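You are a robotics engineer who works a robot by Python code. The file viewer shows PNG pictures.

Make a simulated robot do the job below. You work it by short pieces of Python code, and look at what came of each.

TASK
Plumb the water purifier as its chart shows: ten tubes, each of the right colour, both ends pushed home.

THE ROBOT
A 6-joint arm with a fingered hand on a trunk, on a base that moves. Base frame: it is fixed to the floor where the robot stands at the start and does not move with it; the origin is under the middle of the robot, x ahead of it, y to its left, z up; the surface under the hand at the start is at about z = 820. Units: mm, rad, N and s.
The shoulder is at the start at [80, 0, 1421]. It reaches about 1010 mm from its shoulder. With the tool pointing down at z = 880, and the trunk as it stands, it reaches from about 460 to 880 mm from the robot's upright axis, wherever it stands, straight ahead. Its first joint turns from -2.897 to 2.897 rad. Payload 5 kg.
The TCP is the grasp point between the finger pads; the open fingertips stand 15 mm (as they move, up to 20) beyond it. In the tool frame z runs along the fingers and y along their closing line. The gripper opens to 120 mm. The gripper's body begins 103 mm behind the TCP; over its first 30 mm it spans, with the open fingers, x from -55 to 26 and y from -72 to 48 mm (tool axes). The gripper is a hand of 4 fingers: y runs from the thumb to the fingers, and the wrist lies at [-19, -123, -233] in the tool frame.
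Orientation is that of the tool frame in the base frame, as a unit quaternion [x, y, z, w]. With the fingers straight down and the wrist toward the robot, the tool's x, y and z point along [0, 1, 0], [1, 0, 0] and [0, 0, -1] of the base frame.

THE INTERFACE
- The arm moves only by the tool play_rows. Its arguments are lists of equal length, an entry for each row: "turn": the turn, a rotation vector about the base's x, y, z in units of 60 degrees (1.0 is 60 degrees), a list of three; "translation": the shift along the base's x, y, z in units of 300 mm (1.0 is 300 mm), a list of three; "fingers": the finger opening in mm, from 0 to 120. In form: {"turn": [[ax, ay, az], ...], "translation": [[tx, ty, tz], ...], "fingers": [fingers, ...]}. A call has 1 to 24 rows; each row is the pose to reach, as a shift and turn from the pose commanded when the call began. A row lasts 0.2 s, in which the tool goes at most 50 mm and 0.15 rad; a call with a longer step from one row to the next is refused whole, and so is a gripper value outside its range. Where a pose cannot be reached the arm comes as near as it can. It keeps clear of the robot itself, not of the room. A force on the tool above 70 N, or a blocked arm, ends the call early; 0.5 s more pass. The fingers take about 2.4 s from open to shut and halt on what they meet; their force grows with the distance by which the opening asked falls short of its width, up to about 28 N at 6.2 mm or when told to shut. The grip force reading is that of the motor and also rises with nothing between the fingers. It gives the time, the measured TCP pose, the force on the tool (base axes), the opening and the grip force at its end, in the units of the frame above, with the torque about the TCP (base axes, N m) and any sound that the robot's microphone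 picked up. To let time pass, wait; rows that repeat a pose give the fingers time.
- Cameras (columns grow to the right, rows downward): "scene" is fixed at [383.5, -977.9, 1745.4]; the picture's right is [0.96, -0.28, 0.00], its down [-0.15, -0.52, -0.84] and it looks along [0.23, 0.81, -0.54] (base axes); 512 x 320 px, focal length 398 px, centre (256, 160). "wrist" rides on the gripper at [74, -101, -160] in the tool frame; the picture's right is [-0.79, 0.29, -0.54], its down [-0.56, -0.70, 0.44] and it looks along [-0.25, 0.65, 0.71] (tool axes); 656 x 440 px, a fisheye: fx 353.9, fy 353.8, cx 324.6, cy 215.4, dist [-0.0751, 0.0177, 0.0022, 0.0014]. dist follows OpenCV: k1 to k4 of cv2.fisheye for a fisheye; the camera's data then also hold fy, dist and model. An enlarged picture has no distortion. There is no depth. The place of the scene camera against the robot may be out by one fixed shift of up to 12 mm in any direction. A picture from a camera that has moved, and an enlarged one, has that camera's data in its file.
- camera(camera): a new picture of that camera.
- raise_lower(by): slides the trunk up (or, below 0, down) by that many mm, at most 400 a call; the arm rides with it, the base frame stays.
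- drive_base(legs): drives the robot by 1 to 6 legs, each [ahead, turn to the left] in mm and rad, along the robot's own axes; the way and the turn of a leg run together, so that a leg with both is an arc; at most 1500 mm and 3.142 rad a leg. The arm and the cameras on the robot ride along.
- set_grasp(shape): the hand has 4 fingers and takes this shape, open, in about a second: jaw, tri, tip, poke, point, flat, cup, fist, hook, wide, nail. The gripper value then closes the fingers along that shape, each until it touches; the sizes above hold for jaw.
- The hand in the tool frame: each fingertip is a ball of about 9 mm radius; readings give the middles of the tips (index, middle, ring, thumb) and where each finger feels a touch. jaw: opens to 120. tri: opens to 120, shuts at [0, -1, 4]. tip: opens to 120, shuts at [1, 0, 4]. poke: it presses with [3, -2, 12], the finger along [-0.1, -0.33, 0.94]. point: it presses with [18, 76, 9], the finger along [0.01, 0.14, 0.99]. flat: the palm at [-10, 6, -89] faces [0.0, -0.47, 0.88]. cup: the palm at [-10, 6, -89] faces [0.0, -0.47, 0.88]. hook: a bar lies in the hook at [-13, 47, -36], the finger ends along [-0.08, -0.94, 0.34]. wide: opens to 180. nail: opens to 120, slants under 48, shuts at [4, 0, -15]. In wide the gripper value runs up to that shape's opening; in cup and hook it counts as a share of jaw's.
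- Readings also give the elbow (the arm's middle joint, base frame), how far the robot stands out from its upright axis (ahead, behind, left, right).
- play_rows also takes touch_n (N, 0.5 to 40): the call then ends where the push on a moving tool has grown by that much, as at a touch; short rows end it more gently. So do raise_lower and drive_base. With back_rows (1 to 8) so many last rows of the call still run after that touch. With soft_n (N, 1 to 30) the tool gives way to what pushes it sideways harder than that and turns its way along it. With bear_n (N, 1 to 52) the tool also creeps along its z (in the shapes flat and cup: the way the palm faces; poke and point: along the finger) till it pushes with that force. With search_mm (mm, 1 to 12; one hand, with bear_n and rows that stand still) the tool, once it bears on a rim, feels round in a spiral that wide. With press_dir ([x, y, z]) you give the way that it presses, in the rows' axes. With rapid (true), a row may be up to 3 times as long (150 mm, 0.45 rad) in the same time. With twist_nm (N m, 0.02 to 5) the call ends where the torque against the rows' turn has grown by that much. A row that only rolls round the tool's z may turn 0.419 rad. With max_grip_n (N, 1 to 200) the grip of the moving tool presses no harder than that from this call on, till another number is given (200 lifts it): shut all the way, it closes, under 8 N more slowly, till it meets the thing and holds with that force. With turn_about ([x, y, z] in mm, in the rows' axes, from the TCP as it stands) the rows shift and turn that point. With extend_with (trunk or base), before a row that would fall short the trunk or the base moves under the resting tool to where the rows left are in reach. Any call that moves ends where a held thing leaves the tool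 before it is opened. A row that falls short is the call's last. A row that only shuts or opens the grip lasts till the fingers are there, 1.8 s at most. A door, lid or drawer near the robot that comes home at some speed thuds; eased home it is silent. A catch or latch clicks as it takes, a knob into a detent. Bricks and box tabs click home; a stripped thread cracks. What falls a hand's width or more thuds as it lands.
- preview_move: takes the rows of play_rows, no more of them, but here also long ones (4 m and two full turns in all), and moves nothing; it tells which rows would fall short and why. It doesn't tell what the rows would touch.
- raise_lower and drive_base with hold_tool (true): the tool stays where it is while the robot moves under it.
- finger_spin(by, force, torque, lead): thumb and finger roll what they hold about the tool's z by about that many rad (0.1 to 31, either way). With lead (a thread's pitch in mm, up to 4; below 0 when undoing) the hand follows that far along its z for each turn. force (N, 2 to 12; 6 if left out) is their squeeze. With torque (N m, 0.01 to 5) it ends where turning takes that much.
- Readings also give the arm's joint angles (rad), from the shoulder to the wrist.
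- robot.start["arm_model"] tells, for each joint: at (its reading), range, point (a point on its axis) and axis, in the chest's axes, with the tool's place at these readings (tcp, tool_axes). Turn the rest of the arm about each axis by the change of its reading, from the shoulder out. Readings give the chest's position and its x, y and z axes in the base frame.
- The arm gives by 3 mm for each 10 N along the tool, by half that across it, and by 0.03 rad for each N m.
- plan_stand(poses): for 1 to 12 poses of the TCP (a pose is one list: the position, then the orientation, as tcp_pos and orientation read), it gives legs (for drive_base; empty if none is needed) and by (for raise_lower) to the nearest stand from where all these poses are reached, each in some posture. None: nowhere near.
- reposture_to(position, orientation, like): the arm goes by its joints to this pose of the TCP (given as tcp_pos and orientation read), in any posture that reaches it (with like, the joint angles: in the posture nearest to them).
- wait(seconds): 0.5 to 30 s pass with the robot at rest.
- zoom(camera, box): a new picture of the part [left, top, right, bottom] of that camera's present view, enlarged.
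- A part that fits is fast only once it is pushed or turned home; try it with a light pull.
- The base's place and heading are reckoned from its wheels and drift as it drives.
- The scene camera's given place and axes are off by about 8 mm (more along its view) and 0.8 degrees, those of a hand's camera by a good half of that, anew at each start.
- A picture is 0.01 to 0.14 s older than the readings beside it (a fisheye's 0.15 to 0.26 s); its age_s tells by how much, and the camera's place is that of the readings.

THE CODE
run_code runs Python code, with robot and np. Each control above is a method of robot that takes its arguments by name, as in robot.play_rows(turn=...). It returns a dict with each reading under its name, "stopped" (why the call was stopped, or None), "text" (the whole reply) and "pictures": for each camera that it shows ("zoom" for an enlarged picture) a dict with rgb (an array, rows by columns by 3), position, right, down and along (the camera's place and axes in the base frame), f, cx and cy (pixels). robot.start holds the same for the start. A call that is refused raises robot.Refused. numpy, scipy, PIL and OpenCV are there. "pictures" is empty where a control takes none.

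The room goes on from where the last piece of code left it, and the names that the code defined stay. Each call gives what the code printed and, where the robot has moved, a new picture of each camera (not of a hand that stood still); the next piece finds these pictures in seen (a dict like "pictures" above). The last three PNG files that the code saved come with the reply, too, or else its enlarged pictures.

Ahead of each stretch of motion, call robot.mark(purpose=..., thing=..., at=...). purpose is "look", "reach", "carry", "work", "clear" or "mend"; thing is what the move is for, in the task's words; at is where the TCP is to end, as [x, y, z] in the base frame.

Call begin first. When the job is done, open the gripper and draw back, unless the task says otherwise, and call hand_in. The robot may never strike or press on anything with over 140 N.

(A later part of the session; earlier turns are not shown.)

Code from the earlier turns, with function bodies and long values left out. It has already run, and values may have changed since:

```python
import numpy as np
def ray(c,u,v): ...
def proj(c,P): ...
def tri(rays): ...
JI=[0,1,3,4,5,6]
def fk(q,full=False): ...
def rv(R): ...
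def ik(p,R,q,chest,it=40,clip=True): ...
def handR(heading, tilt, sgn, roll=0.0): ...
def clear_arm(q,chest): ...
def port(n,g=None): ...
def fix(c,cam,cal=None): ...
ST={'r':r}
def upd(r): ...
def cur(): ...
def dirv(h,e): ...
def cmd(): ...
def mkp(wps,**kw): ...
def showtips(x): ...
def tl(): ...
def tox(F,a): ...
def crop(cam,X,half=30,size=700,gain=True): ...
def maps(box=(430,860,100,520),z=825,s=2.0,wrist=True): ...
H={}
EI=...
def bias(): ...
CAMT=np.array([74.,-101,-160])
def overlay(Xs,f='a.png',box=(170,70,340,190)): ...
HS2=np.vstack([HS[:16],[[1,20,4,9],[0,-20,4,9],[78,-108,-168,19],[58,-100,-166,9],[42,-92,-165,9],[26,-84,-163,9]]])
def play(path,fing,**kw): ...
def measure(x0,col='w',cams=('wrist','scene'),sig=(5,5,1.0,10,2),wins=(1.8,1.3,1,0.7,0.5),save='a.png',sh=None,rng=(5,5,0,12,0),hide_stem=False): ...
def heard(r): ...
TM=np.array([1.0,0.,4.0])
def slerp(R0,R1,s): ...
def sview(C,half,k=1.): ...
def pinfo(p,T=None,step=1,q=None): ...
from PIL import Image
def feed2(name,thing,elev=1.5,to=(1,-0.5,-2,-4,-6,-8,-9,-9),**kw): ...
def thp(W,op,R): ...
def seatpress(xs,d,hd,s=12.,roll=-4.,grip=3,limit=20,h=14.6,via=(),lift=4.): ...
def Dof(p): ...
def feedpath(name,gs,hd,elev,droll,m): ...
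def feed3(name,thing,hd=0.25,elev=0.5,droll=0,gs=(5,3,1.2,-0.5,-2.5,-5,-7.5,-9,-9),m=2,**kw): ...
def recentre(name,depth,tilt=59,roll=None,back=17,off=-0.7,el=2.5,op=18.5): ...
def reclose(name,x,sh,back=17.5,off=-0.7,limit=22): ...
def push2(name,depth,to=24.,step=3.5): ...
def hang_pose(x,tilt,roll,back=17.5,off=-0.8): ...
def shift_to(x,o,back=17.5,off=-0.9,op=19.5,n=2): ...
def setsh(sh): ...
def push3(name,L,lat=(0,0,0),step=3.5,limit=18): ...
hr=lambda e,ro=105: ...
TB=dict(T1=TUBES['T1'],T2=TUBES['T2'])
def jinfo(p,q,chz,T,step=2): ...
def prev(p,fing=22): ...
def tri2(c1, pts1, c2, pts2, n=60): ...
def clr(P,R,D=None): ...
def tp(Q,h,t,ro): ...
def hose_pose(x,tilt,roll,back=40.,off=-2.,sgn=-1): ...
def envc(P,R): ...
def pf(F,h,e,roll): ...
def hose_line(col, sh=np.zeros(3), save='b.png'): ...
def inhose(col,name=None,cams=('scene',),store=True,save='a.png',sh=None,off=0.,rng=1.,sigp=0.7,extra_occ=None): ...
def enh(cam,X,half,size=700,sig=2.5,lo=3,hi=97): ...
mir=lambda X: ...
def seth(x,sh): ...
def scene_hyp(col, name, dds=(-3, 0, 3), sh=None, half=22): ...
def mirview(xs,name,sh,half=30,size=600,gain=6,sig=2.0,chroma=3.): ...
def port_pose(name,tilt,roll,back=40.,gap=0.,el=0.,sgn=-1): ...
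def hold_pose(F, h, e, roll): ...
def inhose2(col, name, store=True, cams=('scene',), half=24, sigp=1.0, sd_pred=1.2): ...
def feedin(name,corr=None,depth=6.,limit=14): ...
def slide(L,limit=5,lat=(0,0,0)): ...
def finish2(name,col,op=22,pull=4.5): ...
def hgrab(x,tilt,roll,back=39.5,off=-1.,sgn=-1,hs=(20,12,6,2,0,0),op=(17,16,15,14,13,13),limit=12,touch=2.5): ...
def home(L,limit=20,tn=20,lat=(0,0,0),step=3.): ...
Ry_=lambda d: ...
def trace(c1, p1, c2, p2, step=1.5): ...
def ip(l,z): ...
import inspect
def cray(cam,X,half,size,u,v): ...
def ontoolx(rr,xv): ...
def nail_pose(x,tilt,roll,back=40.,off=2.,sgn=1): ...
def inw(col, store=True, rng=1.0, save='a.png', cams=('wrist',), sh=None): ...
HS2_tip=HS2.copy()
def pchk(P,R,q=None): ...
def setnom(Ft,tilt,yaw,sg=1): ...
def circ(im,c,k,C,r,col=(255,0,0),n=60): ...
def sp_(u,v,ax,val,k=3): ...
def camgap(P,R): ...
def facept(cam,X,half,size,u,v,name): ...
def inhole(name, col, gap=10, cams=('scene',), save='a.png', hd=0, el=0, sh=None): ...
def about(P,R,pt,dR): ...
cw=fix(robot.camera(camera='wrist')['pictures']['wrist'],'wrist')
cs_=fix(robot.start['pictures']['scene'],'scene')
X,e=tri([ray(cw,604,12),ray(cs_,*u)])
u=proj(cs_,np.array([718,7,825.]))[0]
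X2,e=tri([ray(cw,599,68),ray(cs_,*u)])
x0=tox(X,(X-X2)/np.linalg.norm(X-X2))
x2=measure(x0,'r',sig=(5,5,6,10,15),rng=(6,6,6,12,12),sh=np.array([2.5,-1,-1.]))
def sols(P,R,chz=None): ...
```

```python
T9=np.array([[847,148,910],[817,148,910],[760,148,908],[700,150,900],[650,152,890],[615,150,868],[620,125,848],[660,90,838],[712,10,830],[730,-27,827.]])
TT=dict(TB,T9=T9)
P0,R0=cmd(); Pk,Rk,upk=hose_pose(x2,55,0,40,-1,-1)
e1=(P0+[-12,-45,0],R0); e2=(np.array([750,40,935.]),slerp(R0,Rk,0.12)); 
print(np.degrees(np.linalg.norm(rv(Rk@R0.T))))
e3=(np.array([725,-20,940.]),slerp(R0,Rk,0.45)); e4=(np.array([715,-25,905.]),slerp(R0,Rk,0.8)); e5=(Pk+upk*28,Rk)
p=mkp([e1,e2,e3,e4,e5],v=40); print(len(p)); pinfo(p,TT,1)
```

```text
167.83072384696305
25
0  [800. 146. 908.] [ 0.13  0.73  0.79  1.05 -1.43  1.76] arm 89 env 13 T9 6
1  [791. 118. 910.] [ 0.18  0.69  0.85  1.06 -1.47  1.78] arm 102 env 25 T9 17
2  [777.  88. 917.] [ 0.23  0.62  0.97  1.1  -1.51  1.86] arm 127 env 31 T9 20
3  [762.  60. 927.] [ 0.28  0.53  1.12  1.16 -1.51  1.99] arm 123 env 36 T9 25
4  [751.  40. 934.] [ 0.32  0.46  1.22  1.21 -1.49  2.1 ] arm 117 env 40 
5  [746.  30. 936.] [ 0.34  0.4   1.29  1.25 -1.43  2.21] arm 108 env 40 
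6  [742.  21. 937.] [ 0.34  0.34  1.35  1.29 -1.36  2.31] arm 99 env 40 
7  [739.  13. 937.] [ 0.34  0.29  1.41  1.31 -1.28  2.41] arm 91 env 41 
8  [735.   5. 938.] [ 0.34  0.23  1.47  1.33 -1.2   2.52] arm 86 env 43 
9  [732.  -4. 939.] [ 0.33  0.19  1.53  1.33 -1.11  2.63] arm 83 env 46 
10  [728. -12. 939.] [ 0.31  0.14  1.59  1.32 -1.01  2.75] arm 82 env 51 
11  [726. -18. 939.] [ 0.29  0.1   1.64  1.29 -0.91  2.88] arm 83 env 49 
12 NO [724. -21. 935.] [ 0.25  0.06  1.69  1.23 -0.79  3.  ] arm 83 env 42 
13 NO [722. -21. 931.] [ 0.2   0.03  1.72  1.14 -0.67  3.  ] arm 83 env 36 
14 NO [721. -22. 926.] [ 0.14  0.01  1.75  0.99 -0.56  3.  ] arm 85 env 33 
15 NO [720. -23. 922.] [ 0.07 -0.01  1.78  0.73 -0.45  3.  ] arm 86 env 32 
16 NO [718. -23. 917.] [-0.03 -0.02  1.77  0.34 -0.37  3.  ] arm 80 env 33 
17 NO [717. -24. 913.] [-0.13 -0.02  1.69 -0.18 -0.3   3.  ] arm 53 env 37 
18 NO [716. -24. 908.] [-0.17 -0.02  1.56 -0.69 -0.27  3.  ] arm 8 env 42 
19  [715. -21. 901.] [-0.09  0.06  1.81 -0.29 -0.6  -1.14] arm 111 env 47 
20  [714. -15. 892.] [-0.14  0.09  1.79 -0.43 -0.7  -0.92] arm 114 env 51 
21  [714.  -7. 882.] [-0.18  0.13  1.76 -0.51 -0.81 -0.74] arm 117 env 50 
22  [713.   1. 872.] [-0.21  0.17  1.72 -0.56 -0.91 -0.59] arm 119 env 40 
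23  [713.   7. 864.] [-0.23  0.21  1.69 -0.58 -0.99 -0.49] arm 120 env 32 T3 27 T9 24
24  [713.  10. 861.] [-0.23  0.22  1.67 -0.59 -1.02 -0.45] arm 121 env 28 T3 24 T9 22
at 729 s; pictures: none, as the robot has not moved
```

```python
e1=(P0+[-12,-45,0],R0); e2=(np.array([750,40,930.]),handR(10,15,1,82))
e3=(np.array([725,-20,935.]),handR(45,5,1,45)); e4=(np.array([715,-30,915.]),handR(90,-20,1,12)); e5=(Pk+upk*45+[0,-14,0],handR(112,-48,1,0)); e6=(Pk+upk*26,Rk)
p=mkp([e1,e2,e3,e4,e5,e6],v=40); print(len(p)); pinfo(p,TT,1)
```

```text
28
0  [800. 146. 908.] [ 0.13  0.73  0.79  1.05 -1.43  1.76] arm 89 env 13 T9 6
1  [791. 118. 909.] [ 0.18  0.72  0.82  1.03 -1.49  1.73] arm 94 env 18 T9 18
2  [778.  90. 915.] [ 0.22  0.73  0.86  0.97 -1.58  1.68] arm 95 env 21 
3  [765.  67. 922.] [ 0.24  0.74  0.9   0.89 -1.67  1.61] arm 90 env 22 
4  [754.  46. 928.] [ 0.26  0.76  0.93  0.81 -1.76  1.52] arm 83 env 23 
5  [747.  33. 931.] [ 0.26  0.8   0.92  0.73 -1.81  1.42] arm 74 env 16 
6  [744.  25. 931.] [ 0.25  0.84  0.89  0.64 -1.84  1.32] arm 63 env 6 
7  [740.  17. 932.] [ 0.24  0.87  0.88  0.56 -1.87  1.21] arm 54 env 4 
8  [737.   9. 933.] [ 0.22  0.89  0.88  0.47 -1.89  1.11] arm 47 env 4 
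9  [734.   1. 933.] [ 0.2   0.9   0.89  0.38 -1.91  1.  ] arm 42 env 6 
10  [730.  -8. 934.] [ 0.18  0.91  0.92  0.29 -1.93  0.9 ] arm 40 env 12 
11  [727. -15. 934.] [ 0.16  0.9   0.95  0.2  -1.94  0.8 ] arm 41 env 20 
12  [725. -20. 934.] [ 0.14  0.89  1.    0.12 -1.94  0.69] arm 45 env 31 
13  [723. -22. 932.] [ 0.11  0.87  1.06  0.05 -1.93  0.59] arm 51 env 44 
14  [722. -23. 929.] [ 0.09  0.84  1.12 -0.02 -1.91  0.48] arm 59 env 42 T3 27
15  [721. -24. 927.] [ 0.06  0.81  1.18 -0.08 -1.89  0.37] arm 69 env 42 T3 20
16  [720. -25. 925.] [ 0.04  0.77  1.25 -0.13 -1.86  0.27] arm 80 env 44 T3 22
17  [719. -26. 923.] [ 0.01  0.73  1.32 -0.18 -1.83  0.16] arm 93 env 47 T3 27
18  [718. -27. 920.] [-0.01  0.68  1.39 -0.23 -1.79  0.06] arm 108 env 51 
19  [717. -28. 918.] [-0.03  0.64  1.45 -0.26 -1.74 -0.04] arm 125 env 57 
20  [716. -29. 916.] [-0.05  0.59  1.52 -0.3  -1.68 -0.14] arm 143 env 64 
21  [715. -27. 911.] [-0.08  0.53  1.58 -0.34 -1.61 -0.22] arm 161 env 70 
22  [714. -22. 903.] [-0.11  0.47  1.62 -0.39 -1.51 -0.29] arm 156 env 68 
23  [714. -18. 896.] [-0.14  0.41  1.66 -0.44 -1.41 -0.34] arm 152 env 62 T3 27
24  [714. -13. 889.] [-0.17  0.34  1.68 -0.49 -1.29 -0.39] arm 145 env 55 T3 24
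25  [713.  -7. 880.] [-0.2   0.28  1.69 -0.54 -1.17 -0.43] arm 137 env 47 T3 22
26  [713.   3. 867.] [-0.22  0.23  1.68 -0.58 -1.06 -0.45] arm 127 env 34 T3 23 T9 26
27  [713.  10. 859.] [-0.23  0.22  1.67 -0.59 -1.01 -0.45] arm 120 env 26 T3 26 T9 21
at 729 s; pictures: none, as the robot has not moved
```

```python
e1=(P0+[-14,-45,0],R0); e2=(np.array([735,30,925.]),handR(8,18,1,84)); e3=(np.array([680,-30,935.]),handR(45,8,1,45))
p=mkp([e1,e2,e3],v=40); print(len(p)); pinfo(p,TT,2)
robot.mark(purpose='clear',thing='red tube end at WASTE',at=p[-1][0].round().tolist())
r=play(p,20); print(r['stopped'],r['wrist_force'])
robot.mark(purpose='reach',thing='free end of the red tube',at=Pk.round().tolist())
r=upd(robot.set_grasp(shape='tip')); tl()
Image.fromarray(sview((720,100,900),200,0.8)).save('b.png')
x2n=measure(x2,'r',sig=(5,5,6,10,15),rng=(6,6,3,8,6))
```

```text
14
0  [800. 147. 908.] [ 0.13  0.73  0.79  1.05 -1.43  1.76] arm 89 env 13 T9 6
2  [772.  87. 913.] [ 0.22  0.68  0.93  0.98 -1.58  1.72] arm 107 env 32 T9 28
4  [737.  33. 924.] [ 0.29  0.67  1.08  0.83 -1.77  1.58] arm 114 env 51 
6  [721.  14. 928.] [ 0.29  0.72  1.09  0.69 -1.88  1.4 ] arm 101 env 40 
8  [707.  -0. 930.] [ 0.26  0.75  1.12  0.53 -1.96  1.2 ] arm 92 env 42 
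10 NO [694. -15. 933.] [ 0.23  0.76  1.18  0.37 -2.01  0.99] arm 89 env 54 
12 NO [682. -28. 935.] [ 0.2   0.75  1.26  0.22 -2.01  0.81] arm 95 env 72 
13 NO [680. -30. 935.] [ 0.19  0.75  1.28  0.19 -2.01  0.77] arm 97 env 75 
  FELL SHORT: ['out of reach, approached as far as the arm can: row 11 (row 11: joint 5 at its end (1 is at the shoulder); short by 3.0 mm and 0.035 rad)']
short [0.3, 0.3, -0.4]
   idx [0.1, 67.4, 2.9] thb [1.2, -67.2, 3.2] touch None None gap 110.5 grip 0.1
plug [727.08 -25.38 831.05 -64.1   -5.07] [(0.99, 109), (0.73, 75)] sd [0.04 0.06 0.07 0.13 0.35]
at 733 s; pictures: scene, wrist, b.png, a.png
```

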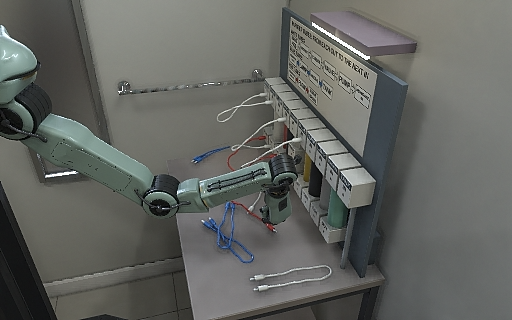

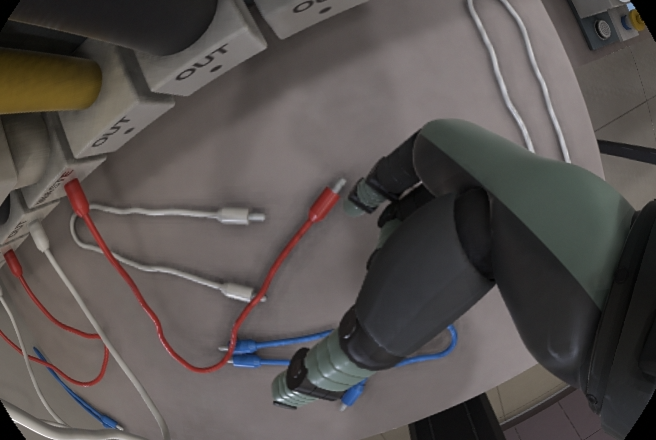

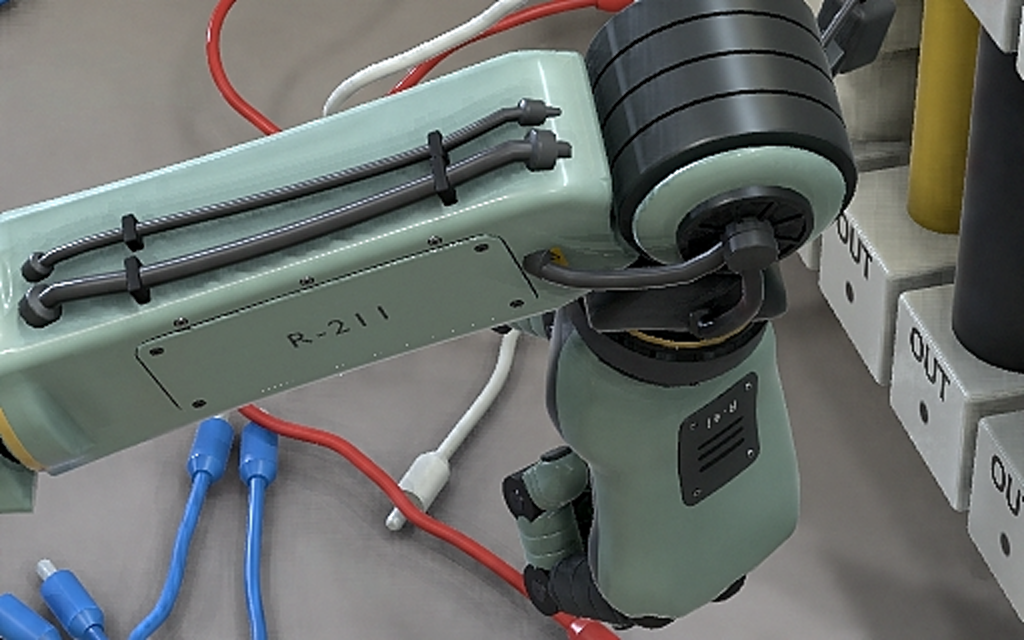

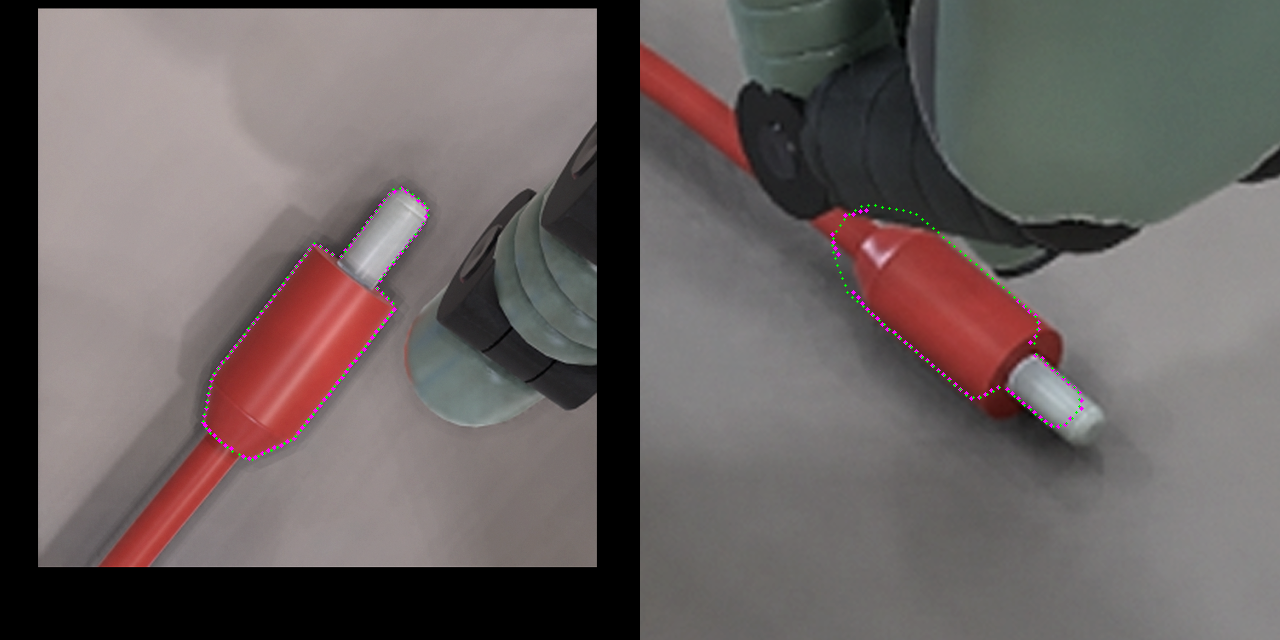

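```python
xw=measure(np.r_[728,-29,827.4,-64,-4.5],'r',cams=('wrist',),sig=(5,5,0.2,10,6),rng=(5,5,0,8,4),save=None)
xs=measure(np.r_[731,-32,827.4,-64,-4.5],'r',cams=('scene',),sig=(5,5,0.2,10,3),rng=(5,5,0,8,0),save=None)
x2=np.r_[(xw[:2]+xs[:2]-[2.5,0])/2,827.4,xw[3],-4.5]; print(x2)
T9=np.array([[847,148,910],[817,148,910],[760,148,904],[700,150,890],[650,152,872],[618,140,855],[622,115,846],[660,75,838],[712,6,830],[730,-30,827.]]); TT=dict(TB,T9=T9)
overlay([T9],'a.png')
Pk,Rk,upk=hose_pose(x2,55,0,40,-1,-1)
e4=(np.array([700,-45,915.]),handR(85,-22,1,14)); e5=(Pk+upk*42+[0,-14,0],handR(112,-50,1,0)); e6=(Pk+upk*24,Rk)
p=mkp([e4,e5,e6],v=40); print(len(p)); pinfo(p,TT,1)
```

```text
plug [726.43 -24.84 827.42 -64.1   -5.34] [(0.99, 109)] sd [0.06 0.1  0.2  0.2  1.58]
plug [730.27 -26.22 827.41 -64.23  -4.2 ] [(0.9, 77)] sd [0.09 0.24 0.2  0.47 0.63]
[727.1  -25.53 827.4  -64.1   -4.5 ]
19
0 NO [697. -12. 930.] [ 0.23  0.77  1.17  0.37 -2.01  0.99] arm 86 env 51 
1 NO [697. -15. 929.] [ 0.21  0.78  1.17  0.3  -2.01  0.9 ] arm 82 env 53 
2  [697. -18. 928.] [ 0.18  0.78  1.18  0.21 -2.    0.79] arm 79 env 58 
3  [698. -21. 926.] [ 0.15  0.78  1.2   0.13 -1.99  0.68] arm 79 env 66 
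4  [698. -24. 925.] [ 0.12  0.77  1.23  0.05 -1.98  0.57] arm 81 env 69 
5  [698. -27. 923.] [ 0.09  0.76  1.27 -0.02 -1.96  0.46] arm 86 env 67 
6  [699. -30. 922.] [ 0.07  0.74  1.31 -0.09 -1.93  0.35] arm 92 env 65 
7  [699. -33. 921.] [ 0.04  0.71  1.35 -0.16 -1.9   0.24] arm 101 env 65 
8  [699. -36. 919.] [ 0.01  0.68  1.4  -0.22 -1.86  0.14] arm 111 env 66 
9  [699. -39. 918.] [-0.01  0.64  1.45 -0.28 -1.82  0.03] arm 123 env 69 
10  [700. -42. 916.] [-0.03  0.6   1.5  -0.33 -1.76 -0.07] arm 137 env 72 
11  [700. -42. 913.] [-0.06  0.56  1.55 -0.37 -1.7  -0.16] arm 154 env 75 
12  [702. -37. 907.] [-0.1   0.5   1.6  -0.42 -1.61 -0.22] arm 159 env 71 
13  [704. -30. 900.] [-0.13  0.44  1.64 -0.47 -1.51 -0.28] arm 154 env 64 
14  [706. -22. 893.] [-0.16  0.38  1.67 -0.51 -1.4  -0.33] arm 149 env 58 T3 29
15  [707. -15. 886.] [-0.19  0.32  1.69 -0.55 -1.28 -0.37] arm 144 env 52 T3 25
16  [709.  -7. 877.] [-0.21  0.27  1.69 -0.59 -1.15 -0.41] arm 134 env 44 T3 23
17  [710.   4. 865.] [-0.23  0.22  1.68 -0.6  -1.05 -0.44] arm 124 env 32 T3 24 T9 24
18  [709.  11. 857.] [-0.24  0.21  1.67 -0.59 -1.01 -0.45] arm 119 env 24 T3 27 T9 18
at 735 s; pictures: a.png
```

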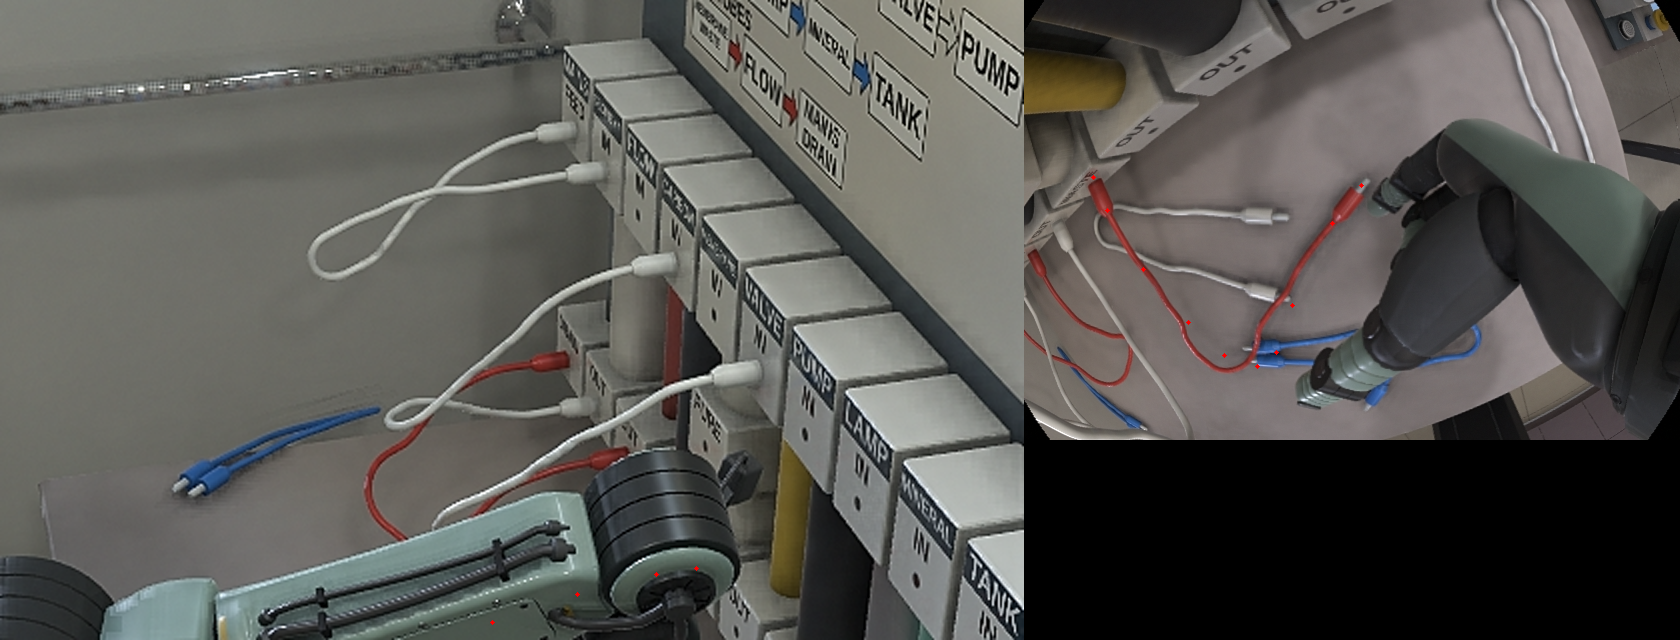

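```python
e3=(np.array([698,-22,926.]),handR(44,0,1,44))
p=mkp([e3,e4,e5,e6],v=40); print(len(p)); pinfo(p[:5],TT,1)
def allok(p):
    q=np.array(ST['r']['joint angles']); c=np.array(ST['r']['chest position'])
    for P,R in p:
        q,ok=ik(P,R,q,c,it=80)
        if not ok: return False
    return True
if allok(p):
    p=[(P_-bias(),R_) for P_,R_ in p]; r=play(p+p[-1:],list(np.linspace(105,18,len(p)-5))+[18]*6); tl(); print(r['stopped'],r['wrist_force']); showtips(x2)
    x2n=measure(x2,'r',sig=(5,5,0.5,10,5),rng=(5,5,0,8,4))
```

```text
20
0 NO [697. -12. 930.] [ 0.23  0.77  1.16  0.36 -2.01  1.  ] arm 85 env 49 
1 NO [697. -15. 929.] [ 0.2   0.79  1.13  0.29 -2.01  0.92] arm 75 env 47 
2 NO [698. -18. 928.] [ 0.17  0.82  1.1   0.19 -2.01  0.81] arm 66 env 45 
3 NO [698. -21. 926.] [ 0.14  0.83  1.1   0.1  -2.01  0.71] arm 60 env 48 
4  [698. -24. 925.] [ 0.11  0.82  1.12  0.02 -2.    0.61] arm 61 env 54
at 735 s; pictures: none, as the robot has not moved
```

```python
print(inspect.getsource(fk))
c=np.array(ST['r']['chest position']); qa=np.array(ST['r']['joint angles']); qb,ok=ik(e5[0],e5[1],np.array([-0.2,0.3,0,1.7,-0.55,-1.2,-0.4]),c,it=200)
wp=[]
for s in (0.33,0.66):
    f_=fk(qa+(qb-qa)*s,c); print(f_[0].round()); wp.append((cur()[0]*(1-s)+e5[0]*s+[0,-25,8],f_[1]))
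p=mkp(wp+[e5,e6],v=40); print(len(p),allok(p)); pinfo(p,TT,2)
```

```text
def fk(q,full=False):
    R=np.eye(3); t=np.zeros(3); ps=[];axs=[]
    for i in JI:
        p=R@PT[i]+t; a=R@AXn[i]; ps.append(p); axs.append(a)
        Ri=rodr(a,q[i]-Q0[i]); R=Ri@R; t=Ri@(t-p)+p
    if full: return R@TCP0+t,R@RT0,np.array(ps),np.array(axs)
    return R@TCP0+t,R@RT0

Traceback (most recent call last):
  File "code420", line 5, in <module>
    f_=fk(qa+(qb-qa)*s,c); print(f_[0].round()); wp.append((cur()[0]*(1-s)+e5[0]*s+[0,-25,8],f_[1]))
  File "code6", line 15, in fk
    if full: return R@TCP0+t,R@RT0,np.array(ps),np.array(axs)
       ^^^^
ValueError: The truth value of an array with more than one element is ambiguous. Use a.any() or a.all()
at 735 s; pictures: none, as the robot has not moved
```

```python
wp=[]
for s in (0.33,0.66):
    f_=fk(qa+(qb-qa)*s); print((f_[0]+c).round()); wp.append((cur()[0]*(1-s)+e5[0]*s+[-8,-20,8],f_[1]))
p=mkp(wp+[e5,e6],v=40); print(len(p),allok(p)); pinfo(p,TT,2)
if allok(p) and min(min(clr(P_,R_)) for P_,R_ in p)>15:
    p=[(P_-bias(),R_) for P_,R_ in p]; r=play(p+p[-1:],list(np.linspace(105,18,len(p)-5))+[18]*6); tl(); print(r['stopped'],r['wrist_force']); showtips(x2)
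    x2n=measure(x2,'r',sig=(5,5,0.5,10,5),rng=(5,5,0,8,4))
```

```text
[705.   1. 852.]
[709.  -6. 827.]
20 True
0  [697. -12. 930.] [ 0.23  0.76  1.18  0.37 -2.01  1.  ] arm 90 env 53 
2  [695. -18. 927.] [ 0.2   0.72  1.28  0.25 -1.98  0.82] arm 101 env 74 
4  [694. -25. 923.] [ 0.16  0.67  1.41  0.13 -1.93  0.62] arm 121 env 80 
6  [694. -29. 918.] [ 0.11  0.61  1.51  0.02 -1.86  0.43] arm 141 env 77 
8  [695. -28. 911.] [ 0.05  0.56  1.59 -0.1  -1.77  0.24] arm 158 env 73 
10  [697. -27. 905.] [-0.    0.49  1.66 -0.21 -1.66  0.06] arm 159 env 69 
12  [699. -23. 898.] [-0.07  0.42  1.7  -0.31 -1.53 -0.09] arm 154 env 63 
14  [703. -16. 889.] [-0.14  0.36  1.71 -0.43 -1.38 -0.23] arm 149 env 56 
16  [707.  -9. 881.] [-0.19  0.29  1.71 -0.54 -1.22 -0.35] arm 140 env 48 T3 26
18  [710.   5. 864.] [-0.23  0.22  1.68 -0.6  -1.05 -0.44] arm 124 env 32 T3 25 T9 23
19  [709.  11. 857.] [-0.24  0.21  1.67 -0.59 -1.01 -0.45] arm 119 env 24 T3 27 T9 18
   idx [2.5, 17.5, 5.2] thb [-0.1, -19.7, 2.3] touch None None gap 18.8 grip 0.1
None [0.0, 0.1, 0.5]
  tips (fwd,left,up) [-38.51  15.88  20.8  -39.52 -21.32  24.64] touch [None, None]
plug [730.4  -25.81 827.05 -64.25  -4.23] [(0.1, 72), (0.92, 99)] sd [0.08 0.12 0.14 0.28 0.38]
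at 742 s; pictures: scene, wrist, a.png
```

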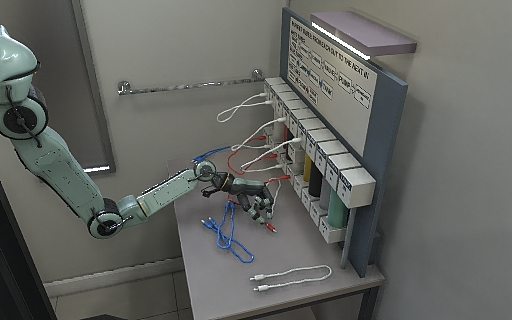

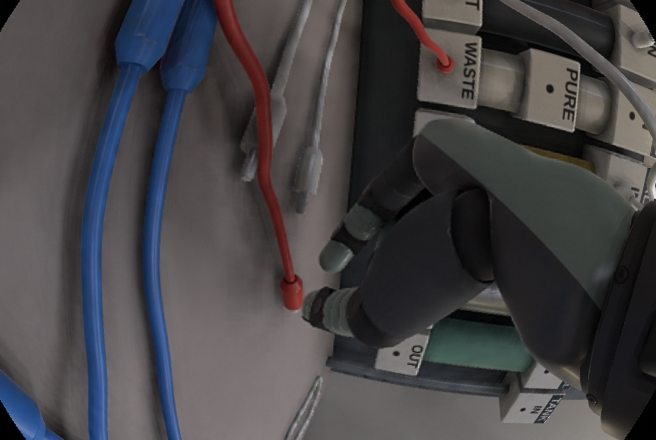

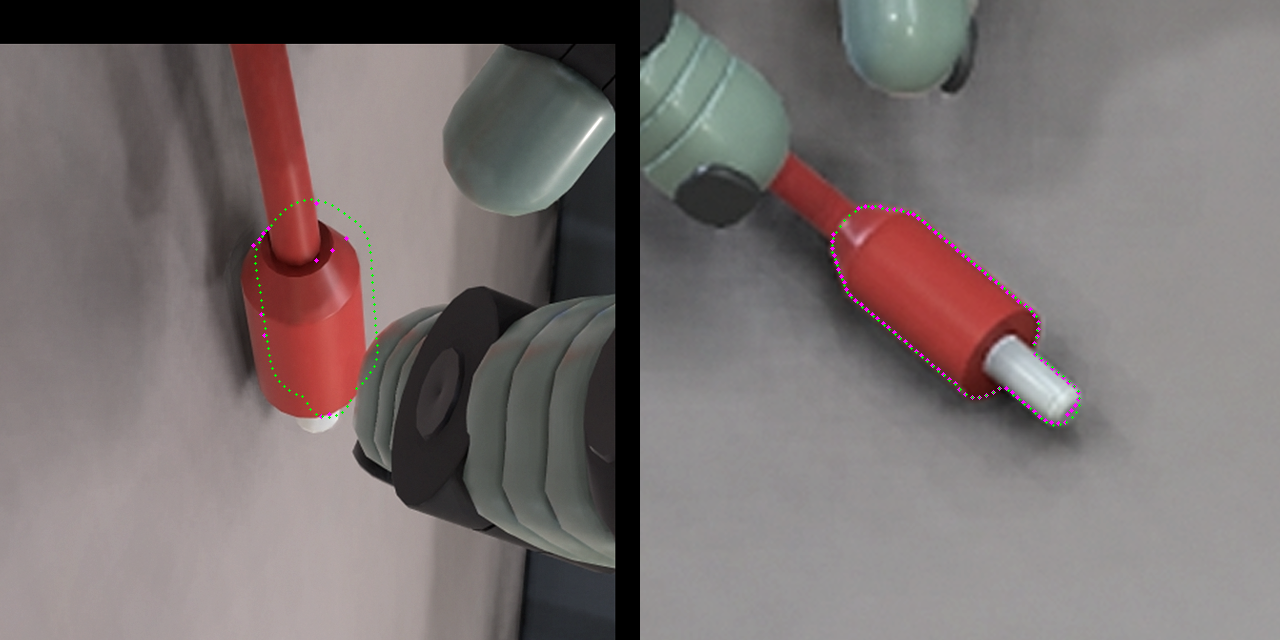

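```python
P,R=cur(); print(P+R@CAMT,P+R@HS2[18,:3])
xw=measure(np.r_[726.5,-26,825.5,-64.2,-4.3],'r',cams=('wrist',),sig=(1,1,3,1,1),rng=(0,4,3,0,0),save='a.png'); showtips(xw)
for ti,ro in ((55,0),(55,4),(52,4),(50,4)):
    P_,R_,_=hose_pose(x2,ti,ro,40,-1.5,-1); print(ti,ro,P_+R_@HS2[18,:3],envc(P_,R_))
```

```text
[543.25 119.2  899.36] [533.14 124.03 901.27]
plug [725.36 -25.03 827.25 -63.68  -4.64] [(0.92, 74)] sd [2.21 1.61 0.84 0.39 0.26]
  tips (fwd,left,up) [-37.24  17.48  20.97 -38.53 -19.7   24.78] touch [None, None]
55 0 [533.11 126.72 879.03] 0
55 4 [530.95 126.33 871.44] -1
52 4 [531.6  123.46 880.86] -1
50 4 [532.15 121.31 887.05] -1
at 742 s; pictures: a.png
```

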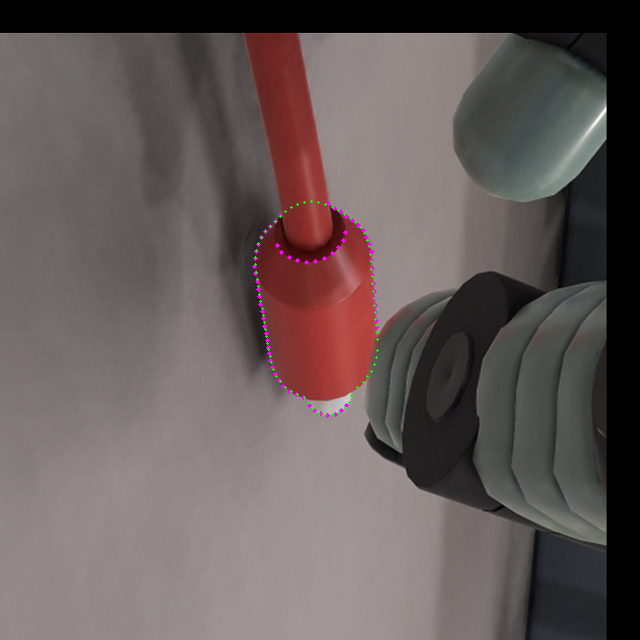

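```python
x2=np.array([726.2,-25.3,827.3,-64,-4.5])
r=hgrab(x2,55,4,40,-2.5,-1,hs=(16,9,5,2,0,0),op=(17,16,15,14,13,13),limit=12,touch=2.5); print(r['wrist_force'])
Image.fromarray(np.hstack([crop(k,x2[:3]-25*dirv(x2[3],0),40,700) for k in ('wrist','scene')])).save('a.png')
```

```text
in stopped in row 6: [1.6, 0.7, 3.7]
  tips (fwd,left,up) [-40.57  18.44  -0.59 -39.78 -15.73   0.82] touch [None, array([-32.45, -18.1 ,  -9.69])]
   idx [2.1, 11.0, 6.0] thb [-1.1, -9.2, 5.4] touch [6.3, 14.6, 15.7] [2.8, -13.7, 17.1] gap 0.1 grip 12.1
  tips (fwd,left,up) [-39.99  12.65  -1.2  -38.61  -7.7    0.38] touch [array([-34.42,  16.88,  -9.91]), array([-31.21, -11.49,  -9.78])]
[0.8, 0.7, 2.0]
at 745 s; pictures: scene, wrist, a.png
```

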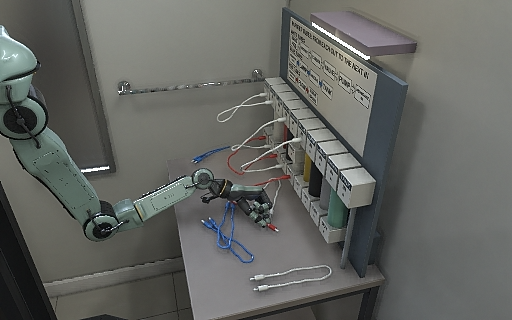

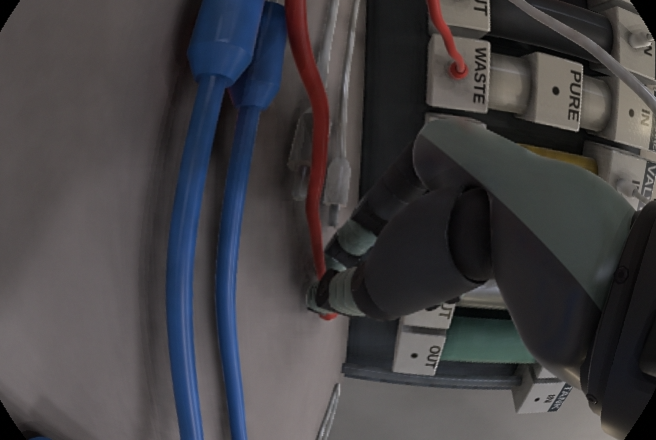

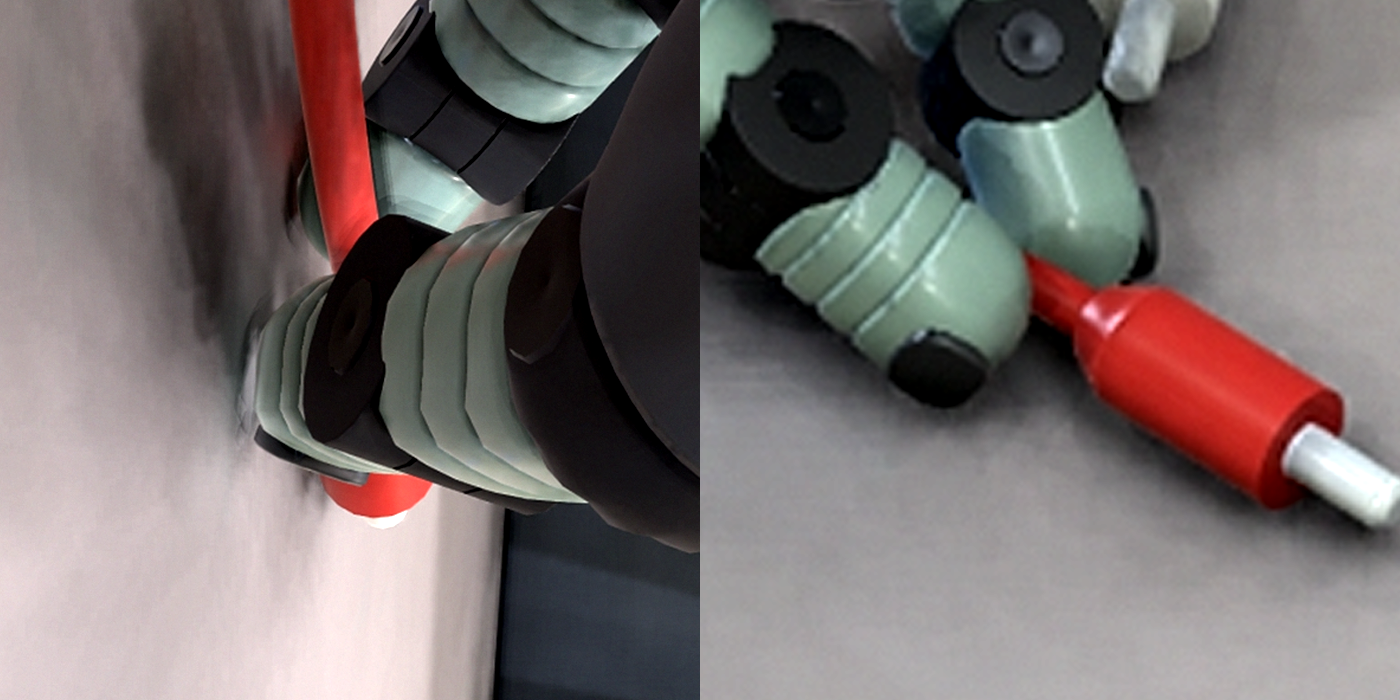

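```python
W=[((722,-32,868),-60,-2,4),((660,-35,905),-32,0,0),((600,50,950),-5,0,-5),((585,180,1020),8,0,-15),((610,285,1120),4,0,-22)]
p=mkp([hold_pose(*w) for w in W],v=38); print(len(p),allok(p)); pinfo(p,TB,2)
p2=mkp([hold_pose(*w) for w in [((720,302,1125),0,0,-24),(port('t2')-[30,0,0],0,0,-24)]],v=38,start=p[-1]); pinfo(p+p2,TB,2)
```

```text
18 True
0  [706.  12. 845.] [-0.23  0.16  1.67 -0.62 -0.9  -0.38] arm 108 env 12 
2  [680.   2. 882.] [-0.16  0.06  1.89 -0.35 -0.88 -0.75] arm 133 env 50 
4  [639.  -7. 901.] [-0.01 -0.05  2.08  0.1  -0.93 -1.26] arm 161 env 69 
6  [600.  13. 924.] [ 0.09 -0.1   2.21  0.42 -1.11 -1.61] arm 192 env 91 
8  [565.  51. 949.] [ 0.12 -0.1   2.32  0.6  -1.34 -1.79] arm 217 env 116 
10  [550. 109. 984.] [-0.03 -0.03  2.4   0.54 -1.5  -1.76] arm 233 env 149 
12  [ 544.  172. 1022.] [-0.23  0.09  2.44  0.4  -1.65 -1.69] arm 225 env 185 
14  [ 553.  228. 1070.] [-0.43  0.28  2.41  0.21 -1.8  -1.59] arm 193 env 232 
16  [ 564.  276. 1115.] [-0.58  0.46  2.33  0.03 -1.91 -1.55] arm 182 env 261 
17  [ 566.  285. 1122.] [-0.6   0.49  2.31  0.   -1.93 -1.55] arm 183 env 253 
0  [706.  12. 845.] [-0.23  0.16  1.67 -0.62 -0.9  -0.38] arm 108 env 12 
2  [680.   2. 882.] [-0.16  0.06  1.89 -0.35 -0.88 -0.75] arm 133 env 50 
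4  [639.  -7. 901.] [-0.01 -0.05  2.08  0.1  -0.93 -1.26] arm 161 env 69 
6  [600.  13. 924.] [ 0.09 -0.1   2.21  0.42 -1.11 -1.61] arm 192 env 91 
8  [565.  51. 949.] [ 0.12 -0.1   2.32  0.6  -1.34 -1.79] arm 217 env 116 
10  [550. 109. 984.] [-0.03 -0.03  2.4   0.54 -1.5  -1.76] arm 233 env 149 
12  [ 544.  172. 1022.] [-0.23  0.09  2.44  0.4  -1.65 -1.69] arm 225 env 185 
14  [ 553.  228. 1070.] [-0.43  0.28  2.41  0.21 -1.8  -1.59] arm 193 env 232 
16  [ 564.  276. 1115.] [-0.58  0.46  2.33  0.03 -1.91 -1.55] arm 182 env 261 
18  [ 576.  286. 1123.] [-0.59  0.5   2.28  0.   -1.91 -1.55] arm 182 env 251 
20  [ 635.  297. 1125.] [-0.56  0.59  2.09 -0.01 -1.82 -1.56] arm 183 env 199 
22  [ 704.  305. 1123.] [-0.52  0.68  1.86 -0.   -1.69 -1.58] arm 193 env 131 
24  [ 763.  305. 1114.] [-0.46  0.76  1.66  0.03 -1.56 -1.62] arm 206 env 72 T1 21
25  [ 773.  305. 1112.] [-0.46  0.77  1.62  0.04 -1.54 -1.62] arm 209 env 62 T1 18
at 745 s; pictures: none, as the robot has not moved
```

```python
robot.mark(purpose='carry',thing='red tube end to FLOW IN',at=p[-1][0].round().tolist())
r=play(p,0,max_grip_n=14); tl(); print(r['wrist_force'],r['stopped'],heard(r))
Image.fromarray(sview((660,200,1000),220,0.8)).save('b.png')
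```

```text
idx [1.4, 7.6, 6.2] thb [-1.4, -9.9, 4.2] touch None None gap 0.1 grip 6.3
[1.1, 0.0, -0.8] None []
at 750 s; pictures: scene, wrist, b.png
```

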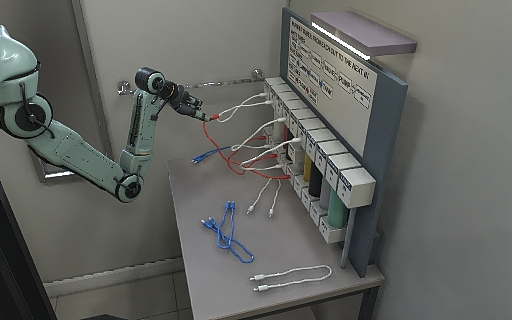

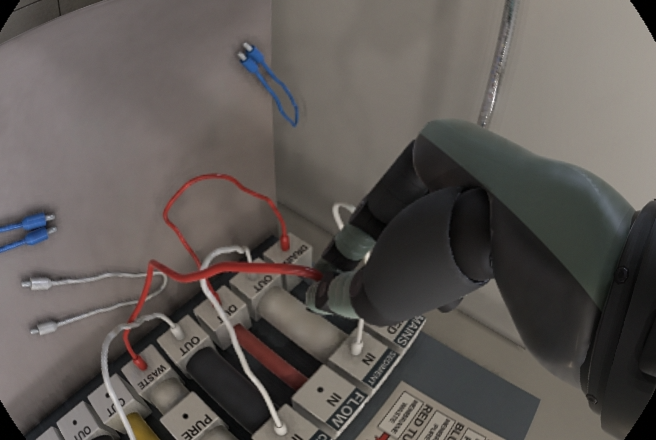

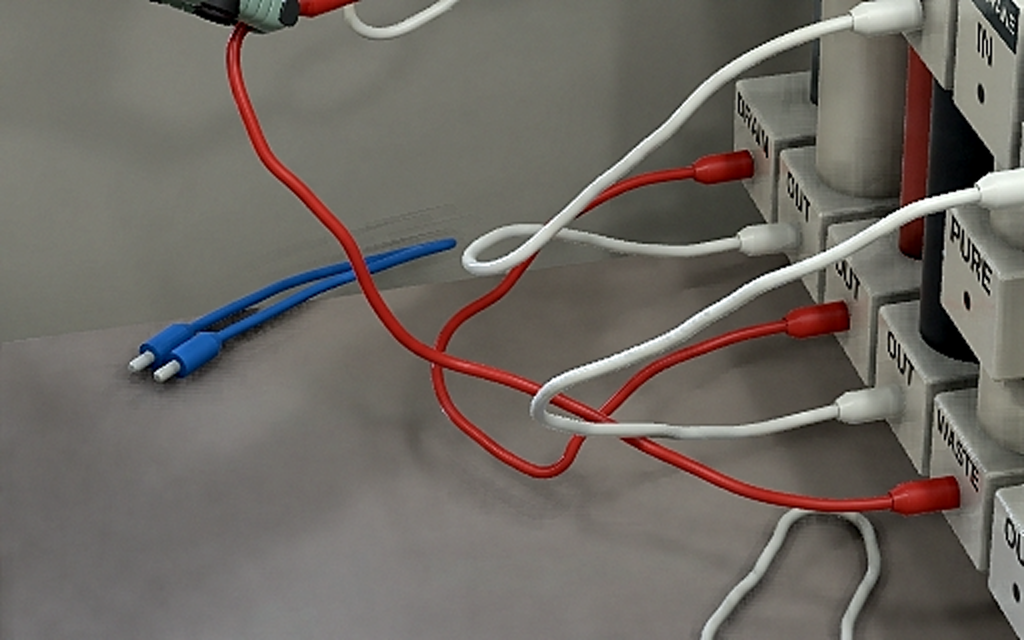

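```python
P,R=cur(); X=P+R@TM
Image.fromarray(np.hstack([crop(k,X+[15,0,0],45,800) for k in ('wrist','scene')])).save('b.png')
x,q=inhose('r',None,cams=('scene',),store=False,rng=2.,sigp=3.)
```

```text
held [ 614.92  295.37 1119.58   18.84    4.48] [(0.8, 94)] sd [0.53 3.02 1.51 0.8  0.52] sh [0. 0. 0.] back 45.9 res [-2.1 -1.  -1.8] tilt 44 yaw 11.4
at 750 s; pictures: b.png, a.png
```

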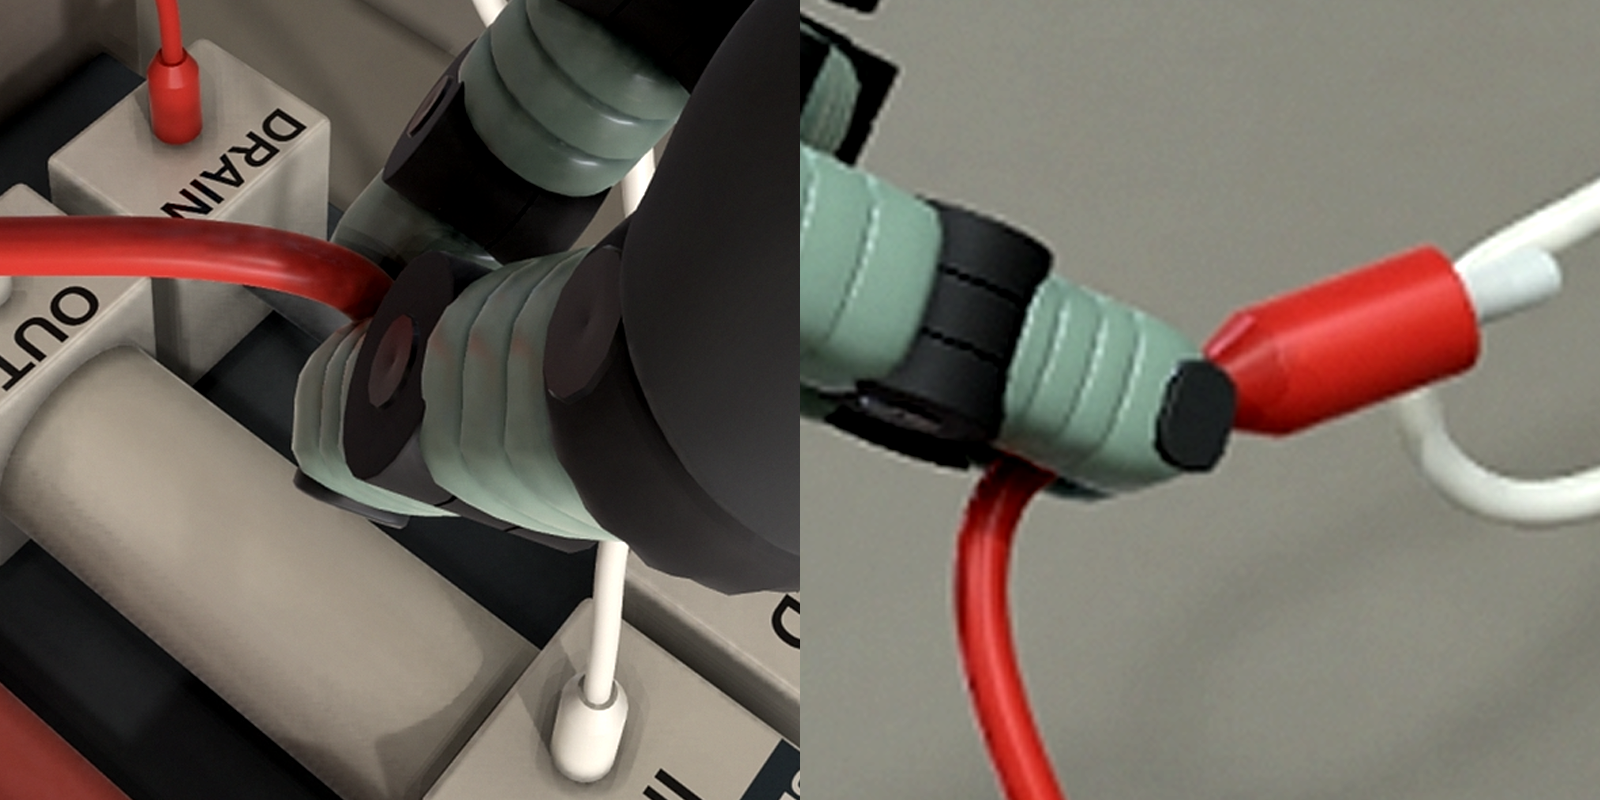

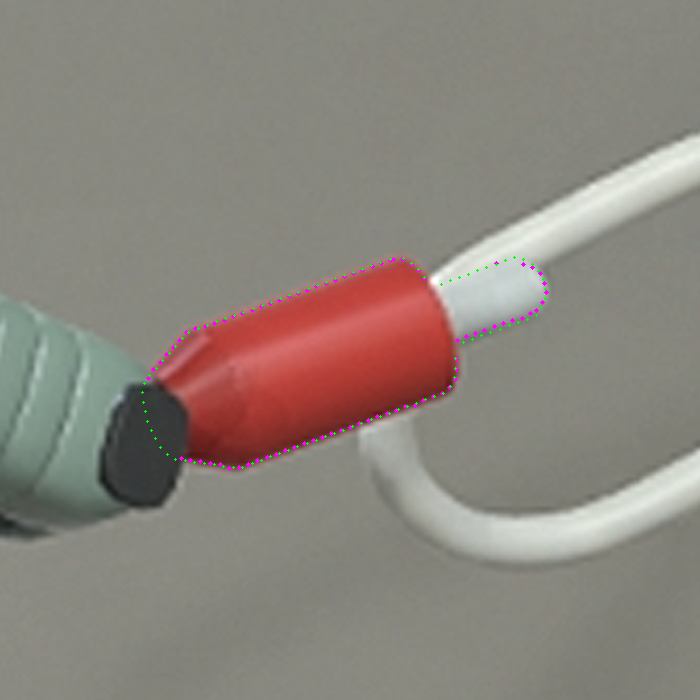

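```python
P,R=cur(); setnom(R.T@(x[:3]-P),47,9,-1); m=np.array([0,-1,5.]); H['Ft']=m+45*H['at']
p=mkp([hold_pose(*w) for w in [((720,302,1122),3,0,-22),(port('t2')-[34,0,0],0,0,-20)]],v=36); print(allok(p)); pinfo(p,TB,2)
robot.mark(purpose='carry',thing='red tube end to FLOW IN',at=p[-1][0].round().tolist())
r=play(p+p[-1:],0,max_grip_n=14); tl(); print(r['wrist_force'],r['stopped'],heard(r))
Image.fromarray(sview((720,230,1020),200,0.8)).save('b.png')
x,q=inhose('r','t2',cams=('scene',),store=False,rng=1.5,sigp=2.)
```

```text
True
0  [ 575.  286. 1123.] [-0.6   0.5   2.28 -0.01 -1.92 -1.54] arm 182 env 250 
2  [ 632.  297. 1124.] [-0.58  0.6   2.07 -0.07 -1.84 -1.47] arm 186 env 203 
4  [ 697.  305. 1122.] [-0.55  0.71  1.84 -0.1  -1.73 -1.41] arm 199 env 134 
6  [ 754.  307. 1115.] [-0.5   0.78  1.64 -0.07 -1.59 -1.39] arm 212 env 75 T1 19
7  [ 763.  307. 1114.] [-0.5   0.79  1.61 -0.07 -1.57 -1.39] arm 216 env 66 T1 15
   idx [4.2, -2.1, 2.2] thb [-8.4, 0.9, -0.8] touch None None gap 0.1 grip 13.4
[0.6, -0.1, -0.1] None []
held [ 806.49  283.45 1082.57  -27.37  -34.24] [(0.12, 108)] sd [1.22 3.55 1.94 4.83 2.54] sh [ 0.   -0.47  0.45] back 55.9 res [-0.6  0.2 -0. ] tilt 87 yaw -2.7 ('tip-port', array([-29.83, -24.01, -35.3 ]))
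at 753 s; pictures: scene, wrist, b.png, a.png
```

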